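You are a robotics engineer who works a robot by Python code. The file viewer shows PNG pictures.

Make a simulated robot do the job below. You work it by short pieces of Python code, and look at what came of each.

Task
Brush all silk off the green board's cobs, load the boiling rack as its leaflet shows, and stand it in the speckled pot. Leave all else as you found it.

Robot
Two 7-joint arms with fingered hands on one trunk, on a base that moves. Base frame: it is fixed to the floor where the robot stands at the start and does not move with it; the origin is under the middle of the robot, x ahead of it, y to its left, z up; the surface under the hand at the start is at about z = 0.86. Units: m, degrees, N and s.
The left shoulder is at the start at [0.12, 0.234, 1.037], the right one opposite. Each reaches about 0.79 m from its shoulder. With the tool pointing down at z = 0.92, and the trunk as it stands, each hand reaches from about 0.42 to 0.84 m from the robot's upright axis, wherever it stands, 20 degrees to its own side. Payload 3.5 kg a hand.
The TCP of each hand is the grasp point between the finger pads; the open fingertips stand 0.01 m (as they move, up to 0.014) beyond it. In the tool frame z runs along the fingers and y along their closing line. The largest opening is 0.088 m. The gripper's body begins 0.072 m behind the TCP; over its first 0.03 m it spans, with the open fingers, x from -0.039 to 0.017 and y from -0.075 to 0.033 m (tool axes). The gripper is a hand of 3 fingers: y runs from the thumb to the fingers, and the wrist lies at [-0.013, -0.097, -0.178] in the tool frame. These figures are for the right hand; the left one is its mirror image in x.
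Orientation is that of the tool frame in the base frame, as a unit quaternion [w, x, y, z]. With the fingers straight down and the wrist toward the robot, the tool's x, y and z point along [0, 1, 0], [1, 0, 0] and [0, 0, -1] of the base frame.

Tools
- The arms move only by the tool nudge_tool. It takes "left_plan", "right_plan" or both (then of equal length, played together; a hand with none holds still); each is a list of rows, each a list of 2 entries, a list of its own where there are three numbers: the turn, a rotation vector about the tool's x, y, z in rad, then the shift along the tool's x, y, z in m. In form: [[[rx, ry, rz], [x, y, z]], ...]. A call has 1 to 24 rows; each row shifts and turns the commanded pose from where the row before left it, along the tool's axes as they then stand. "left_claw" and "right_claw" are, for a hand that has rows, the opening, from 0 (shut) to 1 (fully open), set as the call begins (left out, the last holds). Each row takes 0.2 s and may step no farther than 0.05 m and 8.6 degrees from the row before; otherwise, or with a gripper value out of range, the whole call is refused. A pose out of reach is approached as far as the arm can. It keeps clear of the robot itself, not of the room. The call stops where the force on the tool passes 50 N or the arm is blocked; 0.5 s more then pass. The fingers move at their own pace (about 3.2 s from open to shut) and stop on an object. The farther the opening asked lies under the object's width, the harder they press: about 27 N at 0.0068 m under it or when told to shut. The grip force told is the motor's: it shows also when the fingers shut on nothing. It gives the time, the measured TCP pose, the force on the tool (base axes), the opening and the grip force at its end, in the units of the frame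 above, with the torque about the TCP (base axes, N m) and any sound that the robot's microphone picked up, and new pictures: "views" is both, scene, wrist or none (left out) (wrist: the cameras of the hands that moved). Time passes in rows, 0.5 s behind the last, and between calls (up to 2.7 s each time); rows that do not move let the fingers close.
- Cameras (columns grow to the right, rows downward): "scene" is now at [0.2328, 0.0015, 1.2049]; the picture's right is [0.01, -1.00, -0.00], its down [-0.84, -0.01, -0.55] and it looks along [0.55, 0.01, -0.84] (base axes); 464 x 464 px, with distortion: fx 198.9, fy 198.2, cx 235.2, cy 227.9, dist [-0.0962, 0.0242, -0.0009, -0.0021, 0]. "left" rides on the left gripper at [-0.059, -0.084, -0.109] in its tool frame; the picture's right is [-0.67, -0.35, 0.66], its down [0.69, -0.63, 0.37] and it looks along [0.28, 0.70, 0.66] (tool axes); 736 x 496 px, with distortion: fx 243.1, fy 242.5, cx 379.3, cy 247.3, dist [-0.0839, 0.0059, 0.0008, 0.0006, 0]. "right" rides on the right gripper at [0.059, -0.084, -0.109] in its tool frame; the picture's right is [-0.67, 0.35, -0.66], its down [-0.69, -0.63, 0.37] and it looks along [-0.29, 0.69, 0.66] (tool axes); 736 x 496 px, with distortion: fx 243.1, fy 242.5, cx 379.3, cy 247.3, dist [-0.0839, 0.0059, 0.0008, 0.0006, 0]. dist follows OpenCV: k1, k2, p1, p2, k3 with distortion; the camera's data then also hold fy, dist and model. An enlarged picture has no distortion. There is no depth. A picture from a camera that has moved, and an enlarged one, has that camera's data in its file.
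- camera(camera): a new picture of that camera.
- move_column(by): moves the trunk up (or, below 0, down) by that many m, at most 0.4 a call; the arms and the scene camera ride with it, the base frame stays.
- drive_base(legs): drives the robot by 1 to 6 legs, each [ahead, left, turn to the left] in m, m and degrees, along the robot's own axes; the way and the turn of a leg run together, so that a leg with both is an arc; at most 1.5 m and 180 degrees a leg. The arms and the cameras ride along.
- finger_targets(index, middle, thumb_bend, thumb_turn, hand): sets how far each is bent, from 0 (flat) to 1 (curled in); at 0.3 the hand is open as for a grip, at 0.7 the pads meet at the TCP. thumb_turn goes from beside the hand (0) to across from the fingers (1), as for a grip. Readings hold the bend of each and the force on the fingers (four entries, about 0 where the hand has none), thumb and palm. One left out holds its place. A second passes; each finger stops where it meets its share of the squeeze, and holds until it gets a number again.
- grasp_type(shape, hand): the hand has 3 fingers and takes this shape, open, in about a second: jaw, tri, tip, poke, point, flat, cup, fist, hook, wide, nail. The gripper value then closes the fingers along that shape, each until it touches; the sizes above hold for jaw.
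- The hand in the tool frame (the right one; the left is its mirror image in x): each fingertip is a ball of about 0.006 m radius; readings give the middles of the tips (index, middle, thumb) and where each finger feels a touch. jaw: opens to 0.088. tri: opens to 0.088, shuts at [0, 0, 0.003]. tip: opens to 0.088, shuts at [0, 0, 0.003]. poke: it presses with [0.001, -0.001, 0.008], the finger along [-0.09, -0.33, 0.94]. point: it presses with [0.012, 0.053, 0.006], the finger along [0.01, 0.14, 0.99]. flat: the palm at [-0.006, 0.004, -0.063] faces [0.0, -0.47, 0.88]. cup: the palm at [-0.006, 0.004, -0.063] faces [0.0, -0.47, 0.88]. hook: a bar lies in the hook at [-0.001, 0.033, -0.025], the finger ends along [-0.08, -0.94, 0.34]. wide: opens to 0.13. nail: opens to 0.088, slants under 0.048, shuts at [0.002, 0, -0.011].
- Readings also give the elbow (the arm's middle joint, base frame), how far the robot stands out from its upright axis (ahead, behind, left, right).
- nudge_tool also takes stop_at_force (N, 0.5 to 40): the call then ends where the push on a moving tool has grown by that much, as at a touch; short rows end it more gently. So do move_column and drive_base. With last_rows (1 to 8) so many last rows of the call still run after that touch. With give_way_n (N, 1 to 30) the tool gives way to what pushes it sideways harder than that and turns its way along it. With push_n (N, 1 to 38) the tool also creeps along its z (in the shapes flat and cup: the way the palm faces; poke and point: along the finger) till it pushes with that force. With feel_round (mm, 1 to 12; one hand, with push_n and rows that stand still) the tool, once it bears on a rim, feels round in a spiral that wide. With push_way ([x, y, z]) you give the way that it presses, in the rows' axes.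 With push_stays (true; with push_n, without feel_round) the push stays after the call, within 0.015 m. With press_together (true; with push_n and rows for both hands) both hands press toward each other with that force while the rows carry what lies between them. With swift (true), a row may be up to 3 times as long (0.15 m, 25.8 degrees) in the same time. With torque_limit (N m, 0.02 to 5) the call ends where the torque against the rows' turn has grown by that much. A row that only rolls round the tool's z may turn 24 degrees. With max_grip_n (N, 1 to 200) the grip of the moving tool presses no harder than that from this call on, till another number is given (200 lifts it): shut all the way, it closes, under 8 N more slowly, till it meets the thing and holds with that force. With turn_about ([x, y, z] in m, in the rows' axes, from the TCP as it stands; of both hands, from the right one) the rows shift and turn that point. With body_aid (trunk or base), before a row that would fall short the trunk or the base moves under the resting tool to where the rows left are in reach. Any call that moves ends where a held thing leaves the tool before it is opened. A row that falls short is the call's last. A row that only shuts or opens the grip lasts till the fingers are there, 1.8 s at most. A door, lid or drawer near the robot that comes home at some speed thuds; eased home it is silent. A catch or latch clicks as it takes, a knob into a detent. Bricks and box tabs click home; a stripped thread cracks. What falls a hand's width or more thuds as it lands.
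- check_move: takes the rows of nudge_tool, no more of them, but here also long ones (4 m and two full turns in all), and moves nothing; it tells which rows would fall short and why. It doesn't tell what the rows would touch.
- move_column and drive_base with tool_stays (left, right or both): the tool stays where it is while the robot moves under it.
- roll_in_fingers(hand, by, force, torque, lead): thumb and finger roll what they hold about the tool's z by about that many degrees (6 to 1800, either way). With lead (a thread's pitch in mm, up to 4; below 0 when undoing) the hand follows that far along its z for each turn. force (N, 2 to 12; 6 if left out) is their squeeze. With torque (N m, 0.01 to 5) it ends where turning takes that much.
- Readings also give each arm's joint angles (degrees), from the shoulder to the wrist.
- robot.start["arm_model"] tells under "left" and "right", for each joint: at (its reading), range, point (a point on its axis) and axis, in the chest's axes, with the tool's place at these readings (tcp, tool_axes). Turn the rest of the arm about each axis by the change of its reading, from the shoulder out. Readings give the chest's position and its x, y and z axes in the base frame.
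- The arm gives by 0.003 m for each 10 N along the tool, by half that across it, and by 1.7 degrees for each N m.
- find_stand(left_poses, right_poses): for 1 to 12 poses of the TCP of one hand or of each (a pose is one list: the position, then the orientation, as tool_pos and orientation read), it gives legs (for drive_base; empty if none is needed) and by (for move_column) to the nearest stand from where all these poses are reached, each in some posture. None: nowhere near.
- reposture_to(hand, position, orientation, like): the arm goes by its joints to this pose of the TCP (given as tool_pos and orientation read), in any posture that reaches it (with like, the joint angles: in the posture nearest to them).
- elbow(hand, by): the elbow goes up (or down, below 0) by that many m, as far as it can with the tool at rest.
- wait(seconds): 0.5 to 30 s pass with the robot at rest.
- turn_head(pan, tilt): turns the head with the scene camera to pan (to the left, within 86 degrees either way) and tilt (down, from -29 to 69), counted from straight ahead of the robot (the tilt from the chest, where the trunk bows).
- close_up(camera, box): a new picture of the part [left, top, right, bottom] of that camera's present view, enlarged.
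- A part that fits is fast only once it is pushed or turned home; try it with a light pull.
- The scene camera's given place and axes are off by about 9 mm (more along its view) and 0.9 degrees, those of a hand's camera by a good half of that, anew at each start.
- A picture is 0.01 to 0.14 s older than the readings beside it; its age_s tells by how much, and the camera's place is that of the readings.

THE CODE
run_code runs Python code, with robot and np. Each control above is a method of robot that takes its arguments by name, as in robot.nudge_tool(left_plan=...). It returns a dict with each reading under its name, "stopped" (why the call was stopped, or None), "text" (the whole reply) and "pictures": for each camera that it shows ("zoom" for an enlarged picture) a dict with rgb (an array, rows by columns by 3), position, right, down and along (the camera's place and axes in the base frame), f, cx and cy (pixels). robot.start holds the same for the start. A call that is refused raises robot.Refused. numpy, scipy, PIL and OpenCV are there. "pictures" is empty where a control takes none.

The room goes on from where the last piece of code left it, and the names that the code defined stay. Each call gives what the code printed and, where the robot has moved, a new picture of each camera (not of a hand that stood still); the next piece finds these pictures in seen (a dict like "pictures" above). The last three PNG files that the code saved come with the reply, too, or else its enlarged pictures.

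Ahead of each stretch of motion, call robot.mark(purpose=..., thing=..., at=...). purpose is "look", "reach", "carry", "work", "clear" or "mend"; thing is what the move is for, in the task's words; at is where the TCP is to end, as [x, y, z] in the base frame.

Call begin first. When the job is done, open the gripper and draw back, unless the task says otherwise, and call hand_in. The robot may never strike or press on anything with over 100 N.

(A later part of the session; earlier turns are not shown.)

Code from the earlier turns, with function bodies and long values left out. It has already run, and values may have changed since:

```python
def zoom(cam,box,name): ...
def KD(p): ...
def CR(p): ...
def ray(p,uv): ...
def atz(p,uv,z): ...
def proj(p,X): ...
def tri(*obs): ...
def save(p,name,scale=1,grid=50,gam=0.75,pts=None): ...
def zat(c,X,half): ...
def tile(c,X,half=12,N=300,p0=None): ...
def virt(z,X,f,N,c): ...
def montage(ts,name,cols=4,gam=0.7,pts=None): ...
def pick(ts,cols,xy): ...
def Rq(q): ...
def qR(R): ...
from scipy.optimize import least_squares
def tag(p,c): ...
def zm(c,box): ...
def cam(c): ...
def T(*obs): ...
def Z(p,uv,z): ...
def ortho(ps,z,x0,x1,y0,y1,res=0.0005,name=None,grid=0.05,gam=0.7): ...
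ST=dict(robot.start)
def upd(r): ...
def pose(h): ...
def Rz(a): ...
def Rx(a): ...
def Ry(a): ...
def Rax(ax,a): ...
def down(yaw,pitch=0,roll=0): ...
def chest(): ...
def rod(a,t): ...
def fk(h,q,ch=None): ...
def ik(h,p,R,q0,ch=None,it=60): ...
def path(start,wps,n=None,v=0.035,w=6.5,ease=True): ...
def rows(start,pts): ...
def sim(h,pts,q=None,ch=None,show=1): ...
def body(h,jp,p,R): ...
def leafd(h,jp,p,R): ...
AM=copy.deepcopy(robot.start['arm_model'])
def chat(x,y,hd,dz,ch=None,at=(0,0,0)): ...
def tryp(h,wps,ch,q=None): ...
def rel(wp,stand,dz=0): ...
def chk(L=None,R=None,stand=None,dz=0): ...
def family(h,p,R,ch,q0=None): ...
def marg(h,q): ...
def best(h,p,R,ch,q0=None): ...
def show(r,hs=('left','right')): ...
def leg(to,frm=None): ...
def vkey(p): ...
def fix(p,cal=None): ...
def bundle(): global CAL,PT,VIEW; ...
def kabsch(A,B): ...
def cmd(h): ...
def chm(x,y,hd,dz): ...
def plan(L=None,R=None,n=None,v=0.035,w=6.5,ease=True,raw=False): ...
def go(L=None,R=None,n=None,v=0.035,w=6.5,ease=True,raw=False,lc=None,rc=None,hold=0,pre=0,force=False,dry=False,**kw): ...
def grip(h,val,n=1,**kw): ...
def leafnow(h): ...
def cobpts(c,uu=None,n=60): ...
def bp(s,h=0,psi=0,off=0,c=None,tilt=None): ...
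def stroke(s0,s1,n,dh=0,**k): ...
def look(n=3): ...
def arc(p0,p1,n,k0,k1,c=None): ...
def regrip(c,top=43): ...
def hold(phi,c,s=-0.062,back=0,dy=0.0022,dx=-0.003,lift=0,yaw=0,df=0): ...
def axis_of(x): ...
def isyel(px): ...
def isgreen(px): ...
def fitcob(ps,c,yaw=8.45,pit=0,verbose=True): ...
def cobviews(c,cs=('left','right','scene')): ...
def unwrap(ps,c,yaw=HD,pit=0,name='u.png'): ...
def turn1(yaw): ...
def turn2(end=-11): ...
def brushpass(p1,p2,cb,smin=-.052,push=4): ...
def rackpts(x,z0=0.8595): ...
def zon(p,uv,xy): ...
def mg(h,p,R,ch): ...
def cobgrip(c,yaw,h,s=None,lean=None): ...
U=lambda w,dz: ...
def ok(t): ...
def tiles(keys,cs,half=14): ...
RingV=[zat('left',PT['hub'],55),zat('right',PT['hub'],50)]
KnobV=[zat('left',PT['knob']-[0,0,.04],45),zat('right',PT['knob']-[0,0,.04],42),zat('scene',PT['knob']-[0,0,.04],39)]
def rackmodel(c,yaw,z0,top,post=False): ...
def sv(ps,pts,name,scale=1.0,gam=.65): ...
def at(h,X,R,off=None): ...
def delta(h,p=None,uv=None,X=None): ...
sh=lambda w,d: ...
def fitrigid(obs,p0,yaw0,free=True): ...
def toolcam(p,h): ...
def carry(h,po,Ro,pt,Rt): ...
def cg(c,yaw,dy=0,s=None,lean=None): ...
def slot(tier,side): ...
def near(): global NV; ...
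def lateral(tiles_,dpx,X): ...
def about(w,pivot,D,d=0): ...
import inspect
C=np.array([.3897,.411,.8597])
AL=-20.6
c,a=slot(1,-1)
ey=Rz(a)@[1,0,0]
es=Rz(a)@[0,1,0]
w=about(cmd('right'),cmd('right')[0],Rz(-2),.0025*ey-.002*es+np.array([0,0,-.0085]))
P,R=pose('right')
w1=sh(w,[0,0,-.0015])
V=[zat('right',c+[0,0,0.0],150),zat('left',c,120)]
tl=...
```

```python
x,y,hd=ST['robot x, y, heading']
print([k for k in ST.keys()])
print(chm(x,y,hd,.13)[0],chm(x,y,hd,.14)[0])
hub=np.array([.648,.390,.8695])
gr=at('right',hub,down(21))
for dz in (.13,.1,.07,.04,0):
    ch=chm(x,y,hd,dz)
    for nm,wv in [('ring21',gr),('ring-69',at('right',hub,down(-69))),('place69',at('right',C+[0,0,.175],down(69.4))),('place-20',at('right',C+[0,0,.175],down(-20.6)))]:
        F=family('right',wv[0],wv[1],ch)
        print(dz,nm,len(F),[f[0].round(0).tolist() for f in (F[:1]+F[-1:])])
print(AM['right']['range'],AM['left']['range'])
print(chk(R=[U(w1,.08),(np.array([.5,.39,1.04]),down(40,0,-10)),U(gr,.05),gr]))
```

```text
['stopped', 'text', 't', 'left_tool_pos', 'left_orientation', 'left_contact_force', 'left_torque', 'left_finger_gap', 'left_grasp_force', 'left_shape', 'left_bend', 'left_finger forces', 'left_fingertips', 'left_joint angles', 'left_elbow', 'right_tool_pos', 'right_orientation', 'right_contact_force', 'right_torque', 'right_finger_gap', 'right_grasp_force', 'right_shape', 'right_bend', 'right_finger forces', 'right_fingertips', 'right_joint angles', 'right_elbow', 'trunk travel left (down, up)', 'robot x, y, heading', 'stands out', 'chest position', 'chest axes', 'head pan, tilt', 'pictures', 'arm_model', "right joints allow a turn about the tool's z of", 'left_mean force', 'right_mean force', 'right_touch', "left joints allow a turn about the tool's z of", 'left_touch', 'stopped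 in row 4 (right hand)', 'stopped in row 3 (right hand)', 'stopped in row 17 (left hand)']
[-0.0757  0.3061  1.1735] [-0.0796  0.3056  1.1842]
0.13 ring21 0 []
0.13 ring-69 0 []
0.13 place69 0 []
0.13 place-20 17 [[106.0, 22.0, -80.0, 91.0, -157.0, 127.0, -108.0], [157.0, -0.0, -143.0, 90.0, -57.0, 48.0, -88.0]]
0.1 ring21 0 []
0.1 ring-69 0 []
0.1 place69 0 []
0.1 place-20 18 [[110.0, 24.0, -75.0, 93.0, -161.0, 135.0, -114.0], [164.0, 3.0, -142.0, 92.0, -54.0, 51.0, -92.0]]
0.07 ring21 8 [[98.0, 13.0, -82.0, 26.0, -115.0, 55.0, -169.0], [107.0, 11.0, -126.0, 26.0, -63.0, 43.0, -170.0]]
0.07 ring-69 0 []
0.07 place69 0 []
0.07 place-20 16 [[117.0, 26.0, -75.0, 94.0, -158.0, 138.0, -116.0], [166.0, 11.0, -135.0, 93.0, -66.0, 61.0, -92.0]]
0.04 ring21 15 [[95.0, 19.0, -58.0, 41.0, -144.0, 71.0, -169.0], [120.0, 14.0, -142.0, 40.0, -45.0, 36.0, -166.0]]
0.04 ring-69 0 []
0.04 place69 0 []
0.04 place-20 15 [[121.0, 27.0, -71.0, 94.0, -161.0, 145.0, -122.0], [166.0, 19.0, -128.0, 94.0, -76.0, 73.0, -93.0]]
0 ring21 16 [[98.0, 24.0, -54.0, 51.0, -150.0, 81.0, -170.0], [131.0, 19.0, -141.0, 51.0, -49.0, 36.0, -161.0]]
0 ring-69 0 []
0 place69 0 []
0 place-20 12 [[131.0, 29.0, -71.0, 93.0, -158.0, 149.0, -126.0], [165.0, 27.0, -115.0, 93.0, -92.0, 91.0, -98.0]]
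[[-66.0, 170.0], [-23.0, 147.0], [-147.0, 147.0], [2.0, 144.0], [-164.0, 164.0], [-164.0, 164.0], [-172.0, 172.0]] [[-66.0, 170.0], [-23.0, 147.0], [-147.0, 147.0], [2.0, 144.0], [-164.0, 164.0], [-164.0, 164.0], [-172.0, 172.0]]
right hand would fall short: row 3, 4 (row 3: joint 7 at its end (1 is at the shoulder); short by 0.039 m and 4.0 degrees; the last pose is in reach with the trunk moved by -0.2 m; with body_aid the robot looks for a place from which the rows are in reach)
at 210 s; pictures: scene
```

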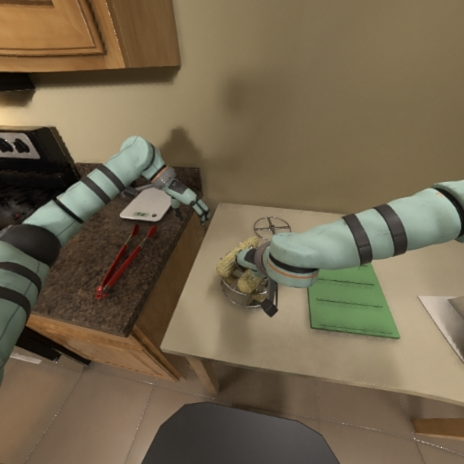

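```python
print(ST['stands out'],ST['trunk travel left (down, up)'])
def margin(h,F):
    rg=np.array(AM[h]['range'])
    if not F: return None
    m=[min((f[0]-rg[:,0]).min(),(rg[:,1]-f[0]).min()) for f in F];k=int(np.argmax(m));return len(F),round(m[k]),F[k][0].round(0).tolist()
for dz in (.04,0,-.04,-.08):
    ch=chm(x,y,hd,dz)
    for nm,wv in [('ring21',at('left',hub,down(21))),('ring-69',at('left',hub,down(-69))),('place-110',at('left',C+[0,0,.175],down(-110.6))),('place-20',at('left',C+[0,0,.175],down(-20.6)))]:
        print('L',dz,nm,margin('left',family('left',wv[0],wv[1],ch)))
for dz in (.13,.22,.3):
    ch=chm(x,y,hd,dz)
    for h,ys,q0 in (('right',range(80,-300,-20),[120,20,-100,90,-120,80,-100]),('left',range(-100,280,20),[120,20,-100,90,120,-80,100])):
        o=[];q=None
        for yw in ys:
            wv=at(h,C+[0,0,.235],down(yw));best=None
            for s in ([120,20,-100,90,-120,80,-140],[120,20,-100,90,-120,80,0],[120,20,-100,90,-120,80,140]) if h=='right' else ([100,40,-60,80,100,-80,-140],[100,40,-60,80,100,-80,0],[100,40,-60,80,100,-80,140]):
                qq,e,_=ik(h,wv[0],wv[1],s,ch,200)
                if e<1e-3: best=qq;break
            o.append((yw,None if best is None else int(best[6])))
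        print(dz,h,o)
```

```text
[0.616, 0.255, 0.499, 0.354] [-0.25, 0.204]
L 0.04 ring21 None
L 0.04 ring-69 None
L 0.04 place-110 (10, 9, [90.0, 39.0, -35.0, 85.0, 155.0, -124.0, -3.0])
L 0.04 place-20 (23, 27, [87.0, 41.0, -34.0, 117.0, 112.0, -131.0, 98.0])
L 0 ring21 (38, 32, [115.0, 13.0, -90.0, 34.0, 97.0, -79.0, 87.0])
L 0 ring-69 None
L 0 place-110 (5, 3, [99.0, 42.0, -35.0, 86.0, 161.0, -127.0, 2.0])
L 0 place-20 (20, 28, [98.0, 44.0, -34.0, 116.0, 122.0, -133.0, 103.0])
L -0.04 ring21 (31, 42, [123.0, 20.0, -91.0, 44.0, 101.0, -84.0, 93.0])
L -0.04 ring-69 None
L -0.04 place-110 None
L -0.04 place-20 (17, 30, [111.0, 50.0, -38.0, 114.0, 128.0, -130.0, 103.0])
L -0.08 ring21 (32, 46, [122.0, 23.0, -71.0, 49.0, 92.0, -101.0, 97.0])
L -0.08 ring-69 None
L -0.08 place-110 None
L -0.08 place-20 (15, 32, [135.0, 62.0, -58.0, 110.0, 132.0, -109.0, 91.0])
0.13 right [(80, -66), (60, -164), (40, -137), (20, -118), (0, -105), (-20, -96), (-40, -91), (-60, -87), (-80, -88), (-100, -97), (-120, None), (-140, None), (-160, None), (-180, None), (-200, -79), (-220, -81), (-240, -80), (-260, 129), (-280, -66)]
0.13 left [(-100, -35), (-80, -15), (-60, 13), (-40, 51), (-20, 81), (0, 109), (20, 134), (40, 155), (60, -169), (80, -159), (100, None), (120, None), (140, None), (160, None), (180, None), (200, None), (220, None), (240, -32), (260, -35)]
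0.22 right [(80, -65), (60, -162), (40, -131), (20, -111), (0, -98), (-20, -90), (-40, -85), (-60, -83), (-80, -87), (-100, None), (-120, None), (-140, None), (-160, None), (-180, None), (-200, None), (-220, -84), (-240, -86), (-260, 121), (-280, -65)]
0.22 left [(-100, -45), (-80, -24), (-60, 5), (-40, -170), (-20, 76), (0, 106), (20, 132), (40, 153), (60, -169), (80, -168), (100, -153), (120, None), (140, None), (160, None), (180, None), (200, None), (220, -53), (240, -56), (260, -45)]
0.3 right [(80, -70), (60, -154), (40, -123), (20, -104), (0, -92), (-20, -84), (-40, -80), (-60, -78), (-80, -85), (-100, None), (-120, None), (-140, None), (-160, None), (-180, None), (-200, None), (-220, -89), (-240, -92), (-260, -93), (-280, -70)]
0.3 left [(-100, -50), (-80, -28), (-60, 4), (-40, -169), (-20, 76), (0, 106), (20, 132), (40, 155), (60, 170), (80, -170), (100, -157), (120, -145), (140, None), (160, None), (180, None), (200, None), (220, -73), (240, -66), (260, -50)]
at 210 s; pictures: none, as the robot has not moved
```

```python
for (bx,by,bh) in [(x,y,hd),(x,y,25),(x,y,35),(x+.035,y,25),(x+.035,y,35),(x+.04,y-.04,30),(x+.04,y-.04,40),(x+.045,y-.08,35)]:
    for dz in (.13,.08,.03,-.03):
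        ch=chm(bx,by,bh,dz)
        print(round(bx,3),round(by,3),bh,dz,margin('right',family('right',gr[0],gr[1],ch)),'| L',margin('left',family('left',*pose('left'),ch)))
```

```text
-0.084 0.304 7.8 0.13 None | L (14, 27, [59.0, 39.0, -8.0, 74.0, 137.0, -135.0, -15.0])
-0.084 0.304 7.8 0.08 None | L (14, 18, [67.0, 48.0, -13.0, 80.0, 146.0, -131.0, -10.0])
-0.084 0.304 7.8 0.03 (15, 16, [114.0, 23.0, -109.0, 44.0, -92.0, 49.0, -156.0]) | L (10, 10, [76.0, 57.0, -18.0, 83.0, 154.0, -128.0, -6.0])
-0.084 0.304 7.8 -0.03 (16, 20, [129.0, 30.0, -115.0, 57.0, -88.0, 51.0, -152.0]) | L None
-0.084 0.304 25 0.13 (17, 35, [91.0, 40.0, -109.0, 54.0, -107.0, 38.0, -137.0]) | L (14, 35, [82.0, 19.0, -23.0, 41.0, 129.0, -127.0, -38.0])
-0.084 0.304 25 0.08 (16, 38, [102.0, 50.0, -109.0, 68.0, -113.0, 44.0, -132.0]) | L (12, 28, [86.0, 22.0, -18.0, 51.0, 136.0, -136.0, -21.0])
-0.084 0.304 25 0.03 (16, 38, [112.0, 57.0, -109.0, 78.0, -114.0, 51.0, -133.0]) | L (10, 18, [93.0, 26.0, -19.0, 57.0, 146.0, -140.0, -10.0])
-0.084 0.304 25 -0.03 (17, 35, [125.0, 65.0, -108.0, 86.0, -114.0, 59.0, -137.0]) | L (7, 8, [104.0, 31.0, -21.0, 59.0, 156.0, -145.0, 1.0])
-0.084 0.304 35 0.13 (16, 40, [88.0, 59.0, -107.0, 71.0, -123.0, 40.0, -124.0]) | L None
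-0.084 0.304 35 0.08 (16, 40, [98.0, 68.0, -106.0, 82.0, -124.0, 47.0, -125.0]) | L None
-0.084 0.304 35 0.03 (17, 40, [108.0, 76.0, -106.0, 91.0, -124.0, 55.0, -129.0]) | L (12, 24, [110.0, 11.0, -24.0, 26.0, 139.0, -135.0, -31.0])
-0.084 0.304 35 -0.03 (18, 35, [126.0, 83.0, -112.0, 97.0, -119.0, 61.0, -135.0]) | L (7, 17, [118.0, 13.0, -17.0, 32.0, 145.0, -147.0, -13.0])
-0.049 0.304 25 0.13 (15, 39, [90.0, 46.0, -103.0, 68.0, -125.0, 45.0, -125.0]) | L (13, 32, [73.0, 22.0, -19.0, 60.0, 132.0, -132.0, -25.0])
-0.049 0.304 25 0.08 (15, 38, [103.0, 53.0, -109.0, 80.0, -123.0, 48.0, -122.0]) | L (12, 22, [80.0, 27.0, -20.0, 67.0, 142.0, -135.0, -14.0])
-0.049 0.304 25 0.03 (16, 38, [110.0, 61.0, -102.0, 89.0, -126.0, 58.0, -127.0]) | L (10, 14, [88.0, 31.0, -20.0, 71.0, 150.0, -138.0, -4.0])
-0.049 0.304 25 -0.03 (17, 39, [122.0, 68.0, -101.0, 95.0, -123.0, 66.0, -133.0]) | L (6, 5, [101.0, 39.0, -26.0, 72.0, 159.0, -136.0, 1.0])
-0.049 0.304 35 0.13 (15, 33, [93.0, 61.0, -113.0, 82.0, -131.0, 42.0, -110.0]) | L (29, 32, [88.0, 9.0, -24.0, 34.0, 128.0, -127.0, -42.0])
-0.049 0.304 35 0.08 (16, 34, [103.0, 70.0, -113.0, 92.0, -130.0, 48.0, -114.0]) | L (11, 27, [91.0, 12.0, -19.0, 46.0, 135.0, -137.0, -24.0])
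-0.049 0.304 35 0.03 (17, 35, [114.0, 78.0, -112.0, 100.0, -128.0, 55.0, -120.0]) | L (9, 20, [98.0, 16.0, -21.0, 52.0, 144.0, -141.0, -13.0])
-0.049 0.304 35 -0.03 (18, 37, [122.0, 87.0, -104.0, 106.0, -127.0, 68.0, -132.0]) | L (7, 10, [109.0, 20.0, -22.0, 54.0, 154.0, -145.0, -2.0])
-0.044 0.264 30 0.13 (15, 37, [93.0, 47.0, -110.0, 70.0, -125.0, 44.0, -117.0]) | L (12, 29, [81.0, 20.0, -24.0, 44.0, 135.0, -131.0, -37.0])
-0.044 0.264 30 0.08 (15, 37, [103.0, 55.0, -110.0, 82.0, -126.0, 51.0, -118.0]) | L (10, 22, [86.0, 23.0, -19.0, 53.0, 142.0, -141.0, -20.0])
-0.044 0.264 30 0.03 (16, 38, [114.0, 63.0, -109.0, 90.0, -125.0, 57.0, -121.0]) | L (8, 12, [93.0, 27.0, -21.0, 59.0, 152.0, -144.0, -9.0])
-0.044 0.264 30 -0.03 (16, 39, [126.0, 70.0, -108.0, 97.0, -122.0, 65.0, -127.0]) | L (3, 2, [105.0, 34.0, -26.0, 61.0, 162.0, -143.0, -3.0])
-0.044 0.264 40 0.13 (15, 30, [92.0, 63.0, -113.0, 84.0, -134.0, 45.0, -106.0]) | L None
-0.044 0.264 40 0.08 (15, 31, [103.0, 72.0, -113.0, 94.0, -133.0, 51.0, -111.0]) | L None
-0.044 0.264 40 0.03 (17, 34, [114.0, 80.0, -113.0, 101.0, -130.0, 58.0, -117.0]) | L (8, 19, [107.0, 10.0, -18.0, 31.0, 142.0, -145.0, -25.0])
-0.044 0.264 40 -0.03 (18, 36, [127.0, 88.0, -111.0, 107.0, -127.0, 69.0, -127.0]) | L (5, 9, [116.0, 14.0, -17.0, 35.0, 154.0, -155.0, -8.0])
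-0.039 0.224 35 0.13 (14, 36, [93.0, 49.0, -110.0, 71.0, -128.0, 47.0, -113.0]) | L None
-0.039 0.224 35 0.08 (15, 36, [103.0, 57.0, -110.0, 83.0, -128.0, 53.0, -114.0]) | L (9, 22, [96.0, 18.0, -24.0, 31.0, 142.0, -141.0, -35.0])
-0.039 0.224 35 0.03 (15, 37, [114.0, 65.0, -109.0, 91.0, -127.0, 60.0, -118.0]) | L (6, 12, [100.0, 21.0, -19.0, 41.0, 152.0, -152.0, -16.0])
-0.039 0.224 35 -0.03 (16, 38, [127.0, 72.0, -109.0, 98.0, -124.0, 68.0, -124.0]) | L None
at 210 s; pictures: none, as the robot has not moved
```

```python
mid=(np.array([.47,.375,1.05]),down(35,0,-5))
robot.mark(purpose='clear',thing='cob',at=[float(v) for v in mid[0]])
r=go(R=[U(w1,.03),sh(U(w1,.075),[.01,-.005,0]),mid])
robot.mark(purpose='reach',thing='top ring',at=[float(v) for v in gr[0]])
r=show(robot.drive_base(legs=[[0,0,17]],tool_stays='both'),['left','right'])
```

```text
t 212.5 stopped None base [-0.0841, 0.3036, 7.8] chest [-0.0781, 0.3046, 1.173]
r [0.4681, 0.3751, 1.0512] [0.037, 0.462, 0.886, -0.02] F [0.3, 0.0, -0.3] T [-0.01, 0.01, -0.03] gap 0.0504 g 0.0 [0.0, 0.1, 0.1, 0.0, 0.1, 0.0] q [112.5, 42.2, -94.9, 93.2, -120.3, 62.7, -141.4] elb [0.2946, 0.0554, 1.2952]
  > right joints allow a turn about the tool's z of: [110.0, -20.0]
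t 215.5 stopped None base [-0.0896, 0.3018, 24.6] chest [-0.0777, 0.3046, 1.1731]
l [0.4242, 0.5886, 1.0273] [0.036, 0.999, 0.004, 0.032] F [0.2, -0.8, 0.5] T [-0.02, 0.01, 0.0] gap 0.0531 g 0.0 [0.0, 0.0, 0.1, 0.0, 0.0, 0.1] q [85.4, 25.5, -43.7, 43.1, 141.9, -114.0, -43.6] elb [0.1362, 0.6886, 1.1548]
r [0.4696, 0.3737, 1.0519] [0.04, 0.462, 0.886, -0.019] F [-0.1, -0.5, 0.0] T [0.0, 0.01, 0.01] gap 0.0504 g 0.1 [0.0, 0.0, 0.1, 0.0, 0.0, 0.0] q [112.5, 67.1, -100.4, 112.5, -128.2, 67.4, -131.6] elb [0.3445, 0.0459, 1.3079]
at 215 s; pictures: scene, right
```

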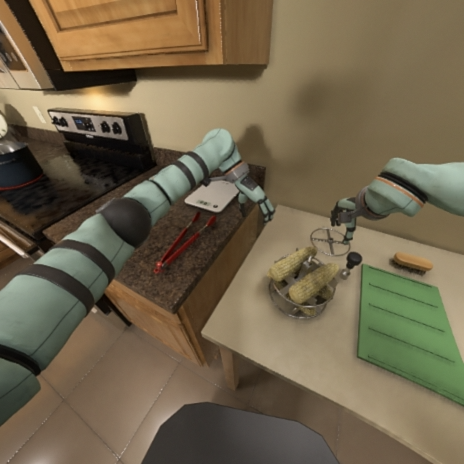

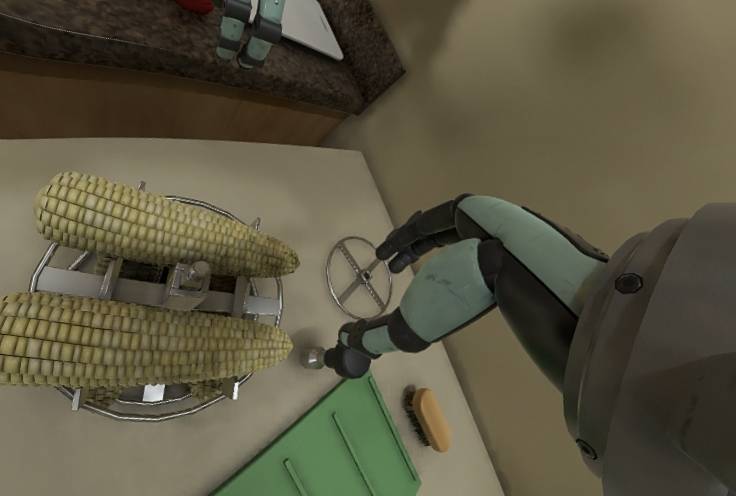

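```python
def ringmodel(cc,yaw,z0):
    R=Rz(yaw);o=[[cc[0]+.071*np.cos(t),cc[1]+.071*np.sin(t),z0+.0025] for t in np.linspace(0,6.28,60)]
    o+=[np.r_[cc[:2],z0]+R@[a*.0095,b*.0095,.013] for a in (1,-1) for b in (1,-1)]
    for k in range(4): o+=[np.r_[cc[:2],z0]+Rz(yaw+90*k)@[s,0,.004] for s in np.linspace(.015,.068,6)]
    return np.array(o)
V=[zat('right',C+[0,0,.13],110),zat('left',C+[0,0,.11],110),zat('scene',C+[0,0,.1],40)]
pts=np.vstack([rackmodel(C,AL,.9237,.064),rackmodel(C,AL+90,.8597,.064,post=True)[-5:]])
sv(V[:2],pts,'a.png',1.3)
W=[zat('right',PT['hub'],50),zat('scene',PT['hub'],38)]
sv(W+[V[2]],np.vstack([ringmodel(PT['hub'],21,.86),pts]),'b.png',1.2)
zp=zm('scene',[0,100,110,210]);save(zp,'c.png',2,gam=.6)
```

```text
at 215 s; pictures: a.png, b.png, c.png
```

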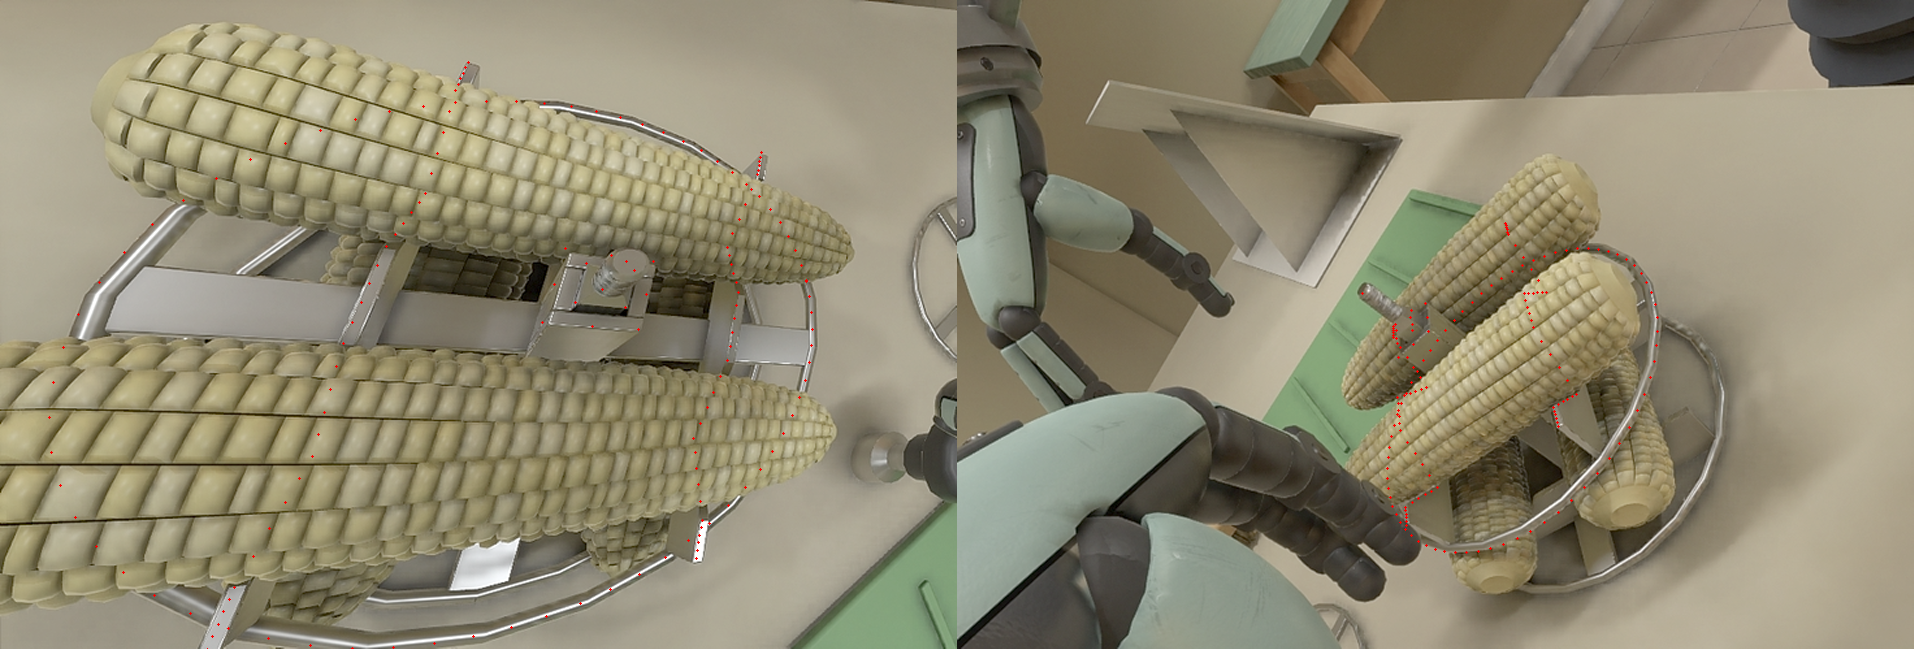

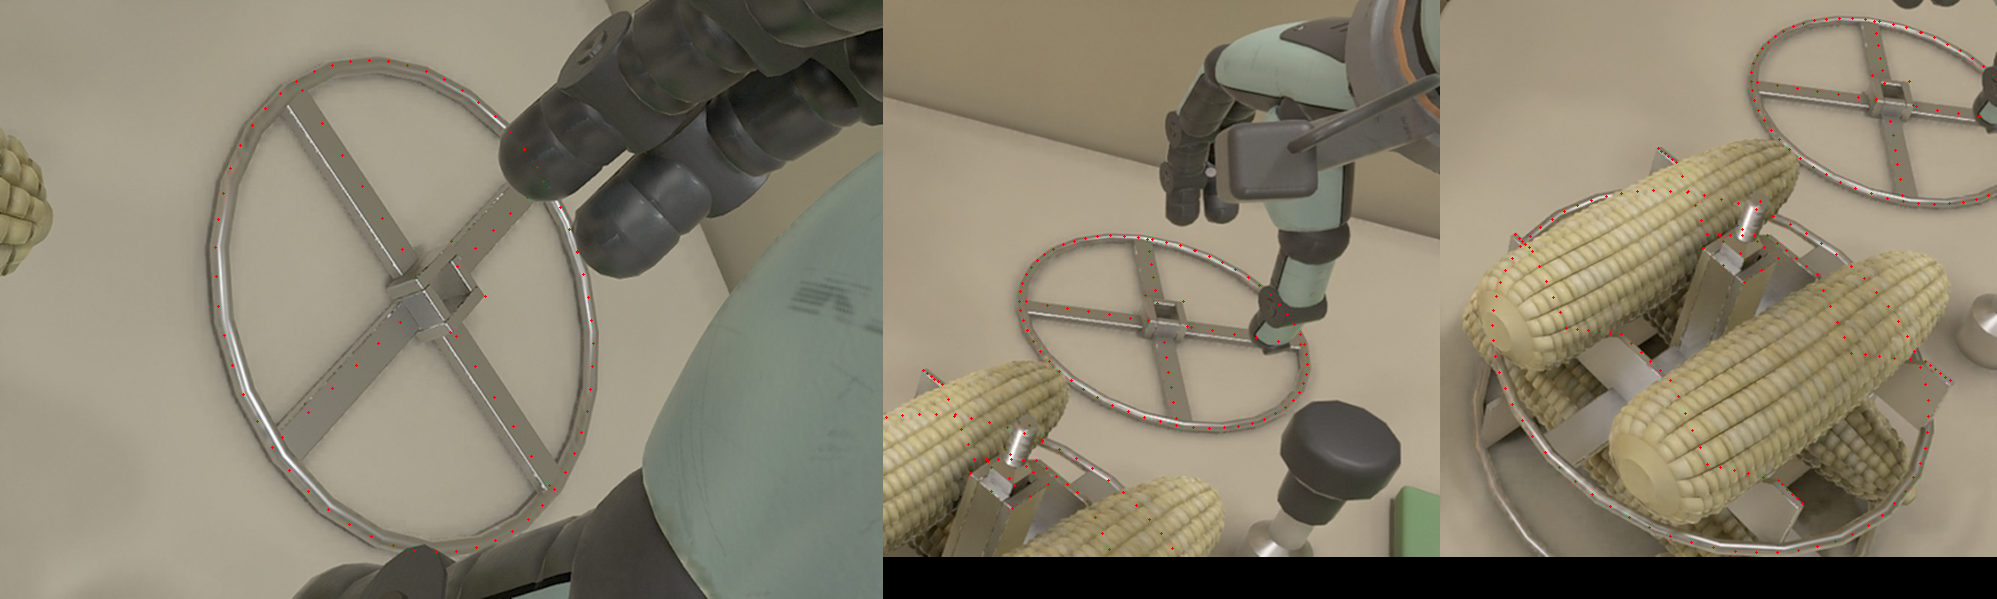

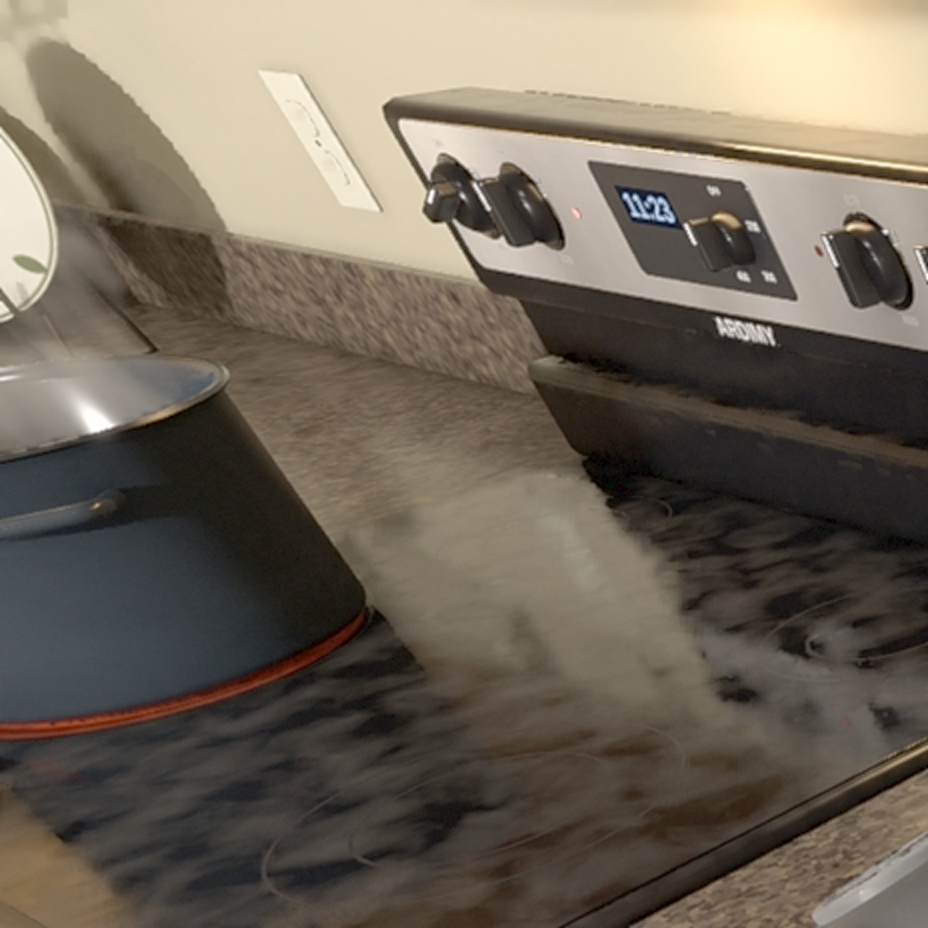

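```python
hub=np.array([.6475,.3903,.8697])
gr=at('right',hub,down(21.5))
r=go(R=[(np.array([.60,.387,1.01]),down(24)),U(gr,.07),U(gr,.018)],rc=.4)
W=[zat('right',PT['hub'],70),zat('scene',PT['hub'],30)]
sv(W,ringmodel(hub,21.5,.86),'b.png',1.5)
P,R=pose('right');print(ST['right_fingertips']);print([(Rz(-21.5)@(P+R@t-hub)).round(4) for t in ST['right_fingertips']])
```

```text
t 218.2 stopped None base [-0.0896, 0.3018, 24.6] chest [-0.078, 0.305, 1.1734]
r [0.6482, 0.3926, 0.8908] [0.001, 0.563, 0.827, 0.0] F [-0.5, -0.5, 0.2] T [-0.03, -0.01, 0.0] gap 0.0352 g 0.1 [0.0, 0.0, 0.0, 0.1, 0.0, 0.1] q [88.0, 41.6, -97.1, 54.3, -116.0, 45.7, -142.7] elb [0.3712, 0.1463, 1.1706]
  > right joints allow a turn about the tool's z of: [50.0, -10.0]
[[0.0048, 0.0241, 0.003], [-0.0087, 0.0226, 0.0032], [0.0001, -0.0239, 0.002]]
[array([0.0256, 0.0067, 0.0181]), array([ 0.0241, -0.0068,  0.0179]), array([-0.0224,  0.002 ,  0.0191])]
at 218 s; pictures: scene, right, b.png
```

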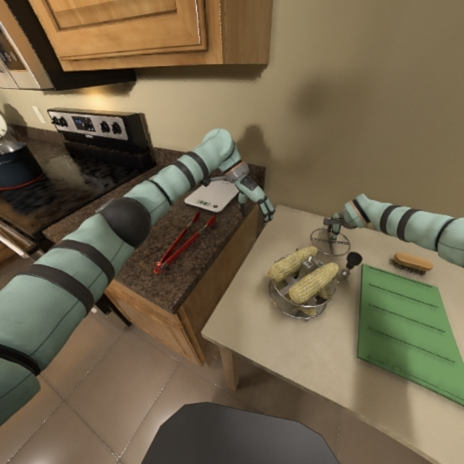

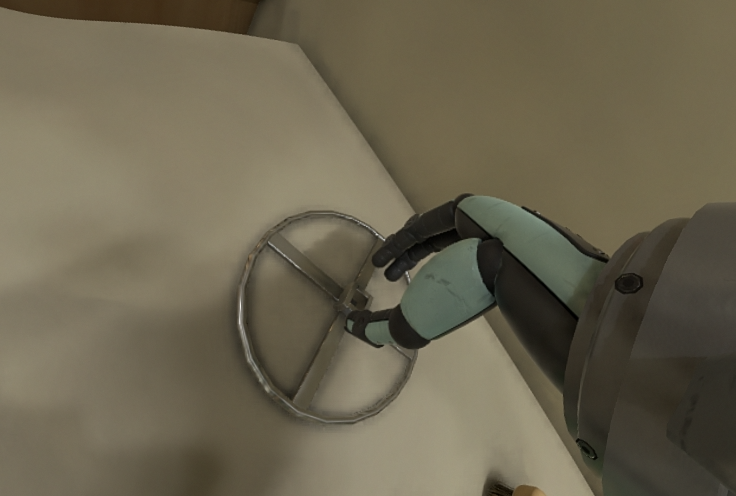

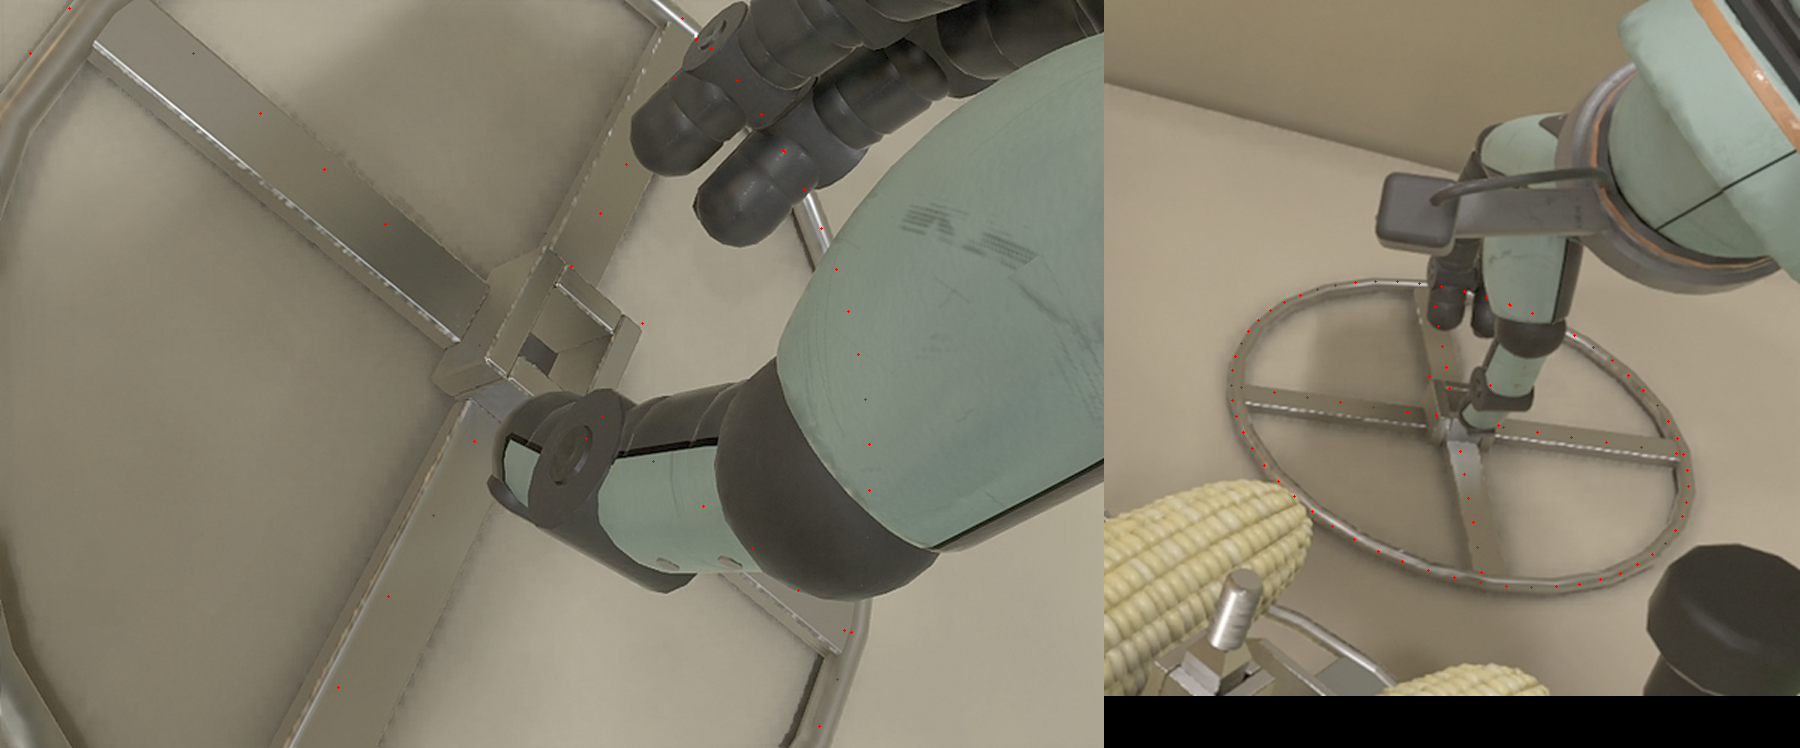

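```python
gr=sh(gr,Rz(21.5)@[0,.0005,0])
r=go(R=[U(gr,.012),U(gr,.007),U(gr,.004),U(gr,.002),U(gr,.001),U(gr,0)],raw=True,stop_at_force=2)
P,R=pose('right');print([(Rz(-21.5)@(P+R@t-hub)).round(4) for t in ST['right_fingertips']])
W=[zat('right',PT['hub'],70)]
sv(W,ringmodel(hub,21.5,.86),'b.png',1.5)
```

```text
t 219.6 stopped None base [-0.0896, 0.3018, 24.6] chest [-0.0782, 0.3049, 1.1735]
r [0.6477, 0.3933, 0.8732] [0.001, 0.563, 0.827, 0.0] F [-0.4, -0.8, 1.6] T [-0.01, -0.03, -0.02] gap 0.0352 g 0.1 [0.0, 1.6, 0.1, 0.1, 0.1, 0.0] q [86.3, 40.1, -97.1, 52.4, -116.4, 44.1, -142.0] elb [0.3708, 0.1549, 1.1574]
  > right_touch: [-, [-0.0063, 0.0219, 0.0105], -]
  > right joints allow a turn about the tool's z of: [50.0, -10.0]
[array([0.0254, 0.0075, 0.0005]), array([ 0.0239, -0.006 ,  0.0003]), array([-0.0226,  0.0028,  0.0015])]
at 220 s; pictures: scene, right, b.png
```

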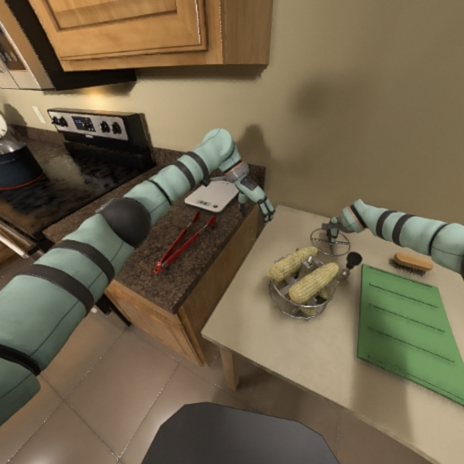

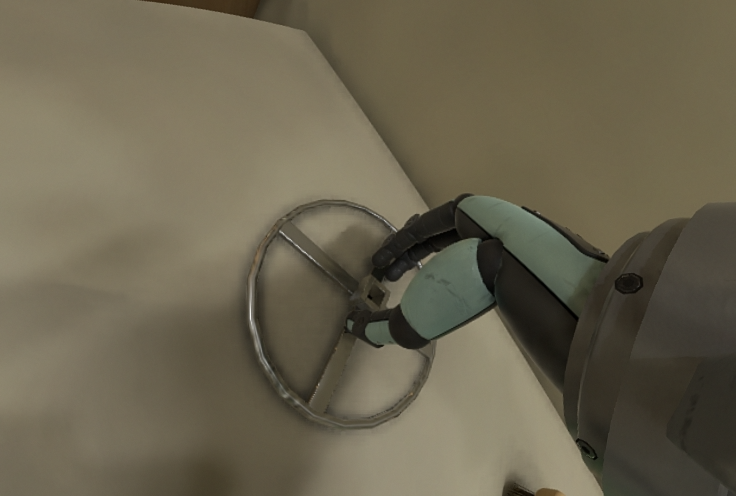

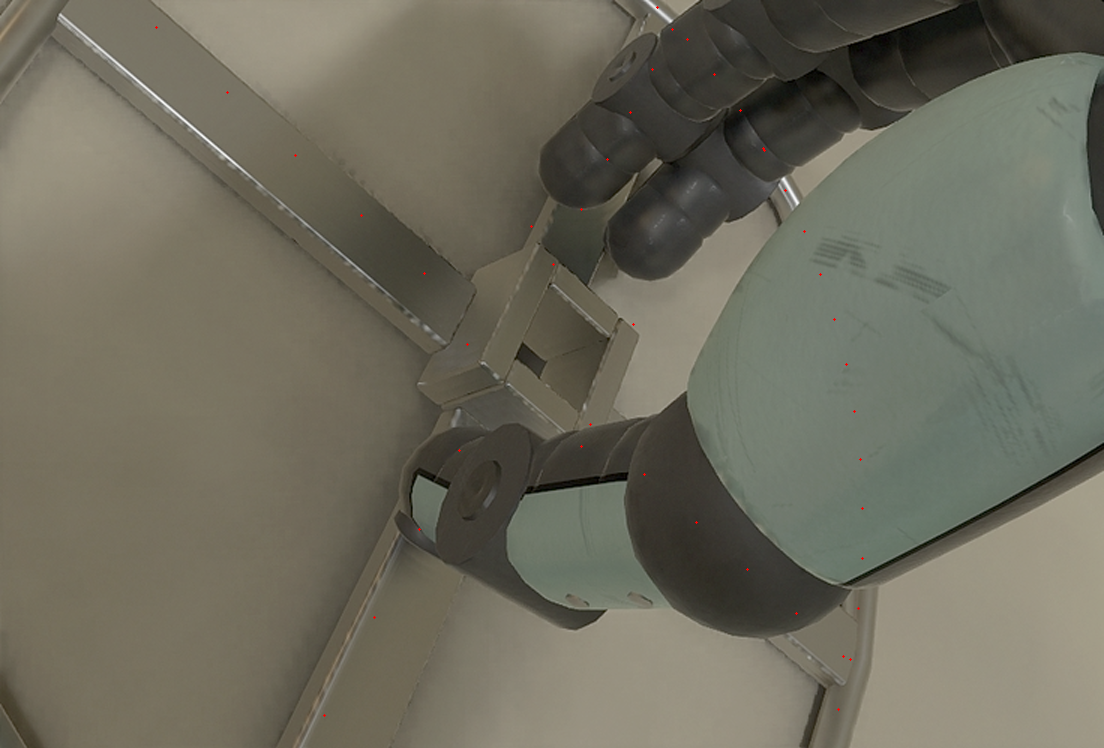

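```python
p_=fix(W[0]);P,R=pose('right')
o=R.T@(p_['position']-P)
obs={'A':((538,243),(1,1,'t')),'B':((638,333),(-1,1,'t')),'D':((480,362),(1,-1,'t')),'Db':((418,385),(1,-1,'b')),'Ab':((474,270),(1,1,'b')),'s1':((473,290),(1,.526,'s')),'s2':((446,345),(1,-.526,'s'))}
def res(x):
    out=[]
    for uv,(a_,b_,k) in obs.values():
        d=R.T@ray(p_,np.array(uv)/1.5)
        X=np.r_[x[0],x[1],{'t':x[2],'s':x[3],'b':x[4]}[k]]+Rz(x[5])@[a_*.0095,b_*.0095,0]
        out+=list(np.cross(X-o,d))
    return out
s=least_squares(res,[0,0,0,.01,.013,0],x_scale=[.001]*5+[1]);print(s.x.round(4).tolist(),np.abs(s.fun).max())
```

```text
[-0.0068, 0.0015, 0.0045, 0.0147, 0.0177, -1.9321] 0.0005217112694444193
at 220 s; pictures: none, as the robot has not moved
```

```python
print([(proj(p_,P+R@np.array(t))*1.5).round(0) for t in ST['right_fingertips']])
gr=sh(gr,Rz(21.5)@[0,-.0008,.0002])
r=go(R=[gr],n=1,rc=0,hold=6,max_grip_n=12)
P,R=pose('right');print(ST['right_fingertips'])
W=[zat('right',PT['hub'],70)]
sv(W,ringmodel(hub,21.5,.86),'b.png',1.5)
```

```text
[array([[573., 158.]]), array([[635., 233.]]), array([[450., 480.]])]
t 221.4 stopped None base [-0.0896, 0.3018, 24.6] chest [-0.0791, 0.3044, 1.1726]
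r [0.6476, 0.3911, 0.8729] [0.001, 0.563, 0.827, -0.001] F [-0.3, 0.0, 2.6] T [0.01, 0.03, -0.03] gap 0.0144 g 12.0 [7.1, 4.7, 0.0, 0.1, 13.3, 0.0] q [86.2, 39.9, -96.9, 51.8, -115.9, 44.0, -142.8] elb [0.3694, 0.1517, 1.1594]
  > left_mean force: [-0.13, 0.19, -0.22]
  > right_mean force: [0.43, 0.26, 2.46]
  > right_touch: [[0.0054, 0.0072, 0.0025], [-0.0087, 0.0073, 0.0032], [0.0007, -0.0141, 0.0028]]
  > right joints allow a turn about the tool's z of: [50.0, -10.0]
[[0.0057, 0.0098, 0.0024], [-0.0085, 0.0119, 0.0026], [-0.0011, -0.0154, 0.0023]]
at 221 s; pictures: scene, right, b.png
```

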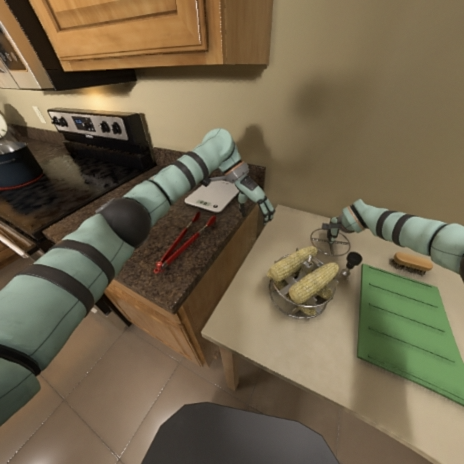

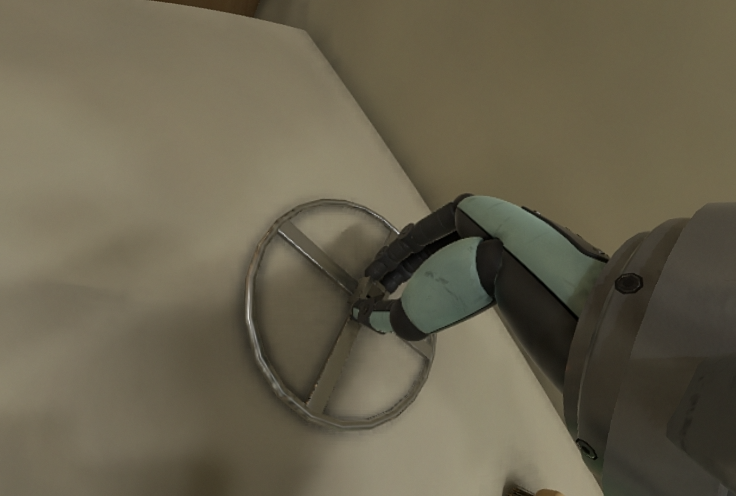

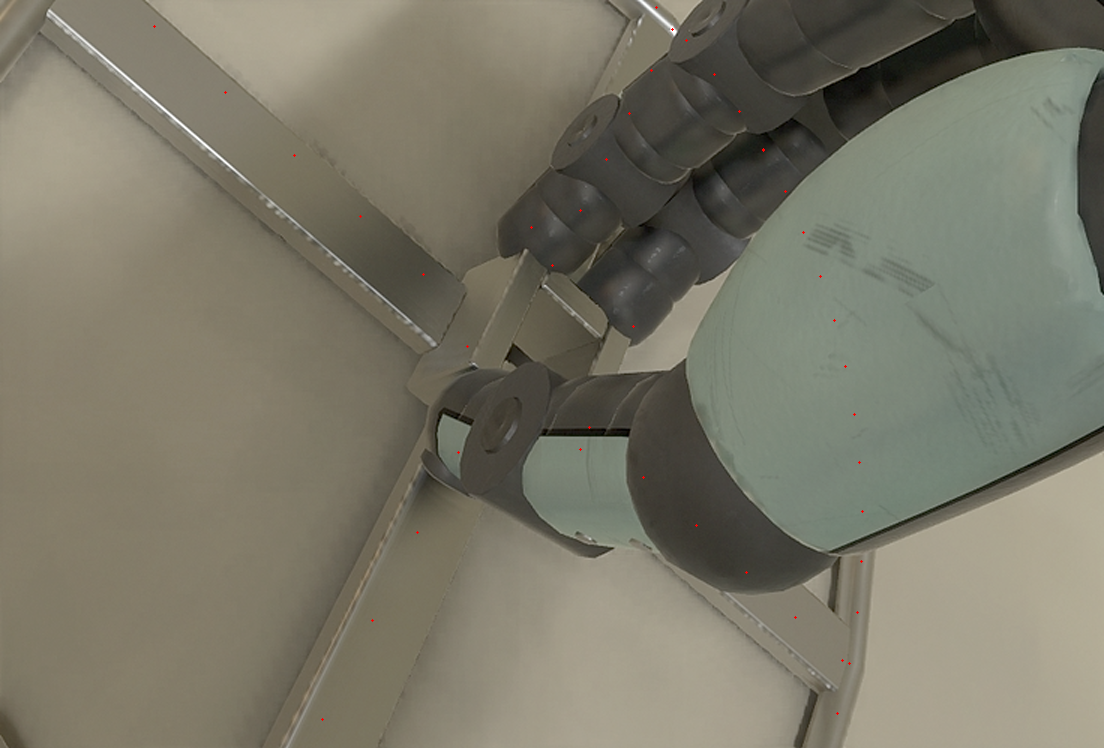

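```python
OFFR=[-.002,-.002,.0134]  # hub bottom centre in the tool
for yw in (AL+90,AL):
    pr=at('right',[C[0],C[1],1.017+.008],down(yw),OFFR)
    way=[U(gr,.05),(np.array([.62,.393,1.01]),down(21.5+(yw-21.5)*.15)),(np.array([.5,.40,1.055]),down(21.5+(yw-21.5)*.6)),U(pr,.015),pr]
    print(yw,chk(R=way+[U(pr,-.04)]))
    S,PP=plan(None,way+[U(pr,-.04)],None,.035,6.5,True,False);sim('right',PP['right'],show=5)
```

```text
69.4 every row is in reach
0 [0.648 0.392 0.891] [  88.   41.  -97.   54. -115.   46. -143.] 0.0 elb [0.372 0.148 1.167] leaf 0.195
5 [0.587 0.394 1.033] [ 102.   58.  -95.   79. -109.   55. -157.] 0.0 elb [0.363 0.083 1.259] leaf 0.176
10 [0.395 0.413 1.054] [ 107.   69.  -91.  117. -110.   53. -158.] 0.0 elb [0.345 0.034 1.288] leaf 0.17
13 [0.389 0.414 0.998] [ 100.   66.  -94.  117. -117.   47. -154.] 0.0 elb [0.355 0.039 1.261] leaf 0.15
-20.6 every row is in reach
0 [0.648 0.392 0.89 ] [  88.   41.  -97.   54. -115.   46. -143.] 0.0 elb [0.372 0.148 1.167] leaf 0.195
5 [0.589 0.394 1.032] [ 108.   52. -102.   79. -123.   70. -125.] 0.0001 elb [0.36  0.119 1.277] leaf 0.215
10 [0.399 0.411 1.054] [ 123.   45. -104.  108. -128.  104.  -85.] 0.0 elb [0.329 0.166 1.342] leaf 0.294
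13 [0.392 0.412 0.998] [ 117.   40. -106.  108. -132.  104.  -76.] 0.0 elb [0.34  0.185 1.31 ] leaf 0.288
at 221 s; pictures: scene
```

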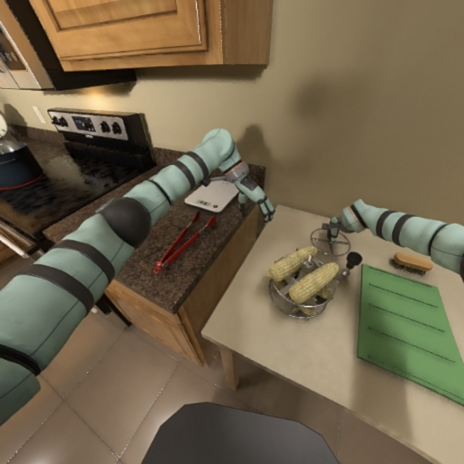

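```python
yw=AL+90
pr=at('right',[C[0],C[1],1.017+.009],down(yw),OFFR)
way=[U(gr,.05),(np.array([.625,.393,1.01]),down(21.5+(yw-21.5)*.1)),(np.array([.5,.40,1.058]),down(21.5+(yw-21.5)*.55)),U(pr,.015),pr]
robot.mark(purpose='carry',thing='top ring',at=[float(v) for v in pr[0]-[0,0,.038]])
r=go(R=way,v=.03)
def near():
    X=C+[0,0,.16];global NV
    NV=[tile('scene',X,22,600),tile('left',X,45,600),tile('right',X,70,600)];montage([('scene',NV[0]),('left',NV[1]),('right',NV[2])],'z1.png',cols=3,gam=.6)
near()
W=[zat('right',C+[0,0,.17],130),zat('left',C+[0,0,.17],80)]
sv(W,ringmodel(C,AL,1.026),'b.png',1.3)
```

```text
t 225.5 stopped None base [-0.0896, 0.3018, 24.6] chest [-0.0789, 0.304, 1.1726]
r [0.389, 0.4115, 1.0379] [-0.002, 0.179, 0.984, -0.001] F [-0.1, -0.8, -0.9] T [-0.02, 0.01, 0.02] gap 0.0133 g 12.0 [7.1, 4.4, 0.0, 0.1, 11.6, 0.0] q [104.1, 68.0, -91.0, 117.5, -110.6, 50.8, -159.3] elb [0.3489, 0.0341, 1.278]
  > right_touch: [[0.0044, 0.0079, 0.0041], [-0.0093, 0.0072, 0.0031], [0.001, -0.0123, 0.0021]]
  > right joints allow a turn about the tool's z of: [360.0, 0.0]
at 226 s; pictures: scene, right, z1.png, b.png
```

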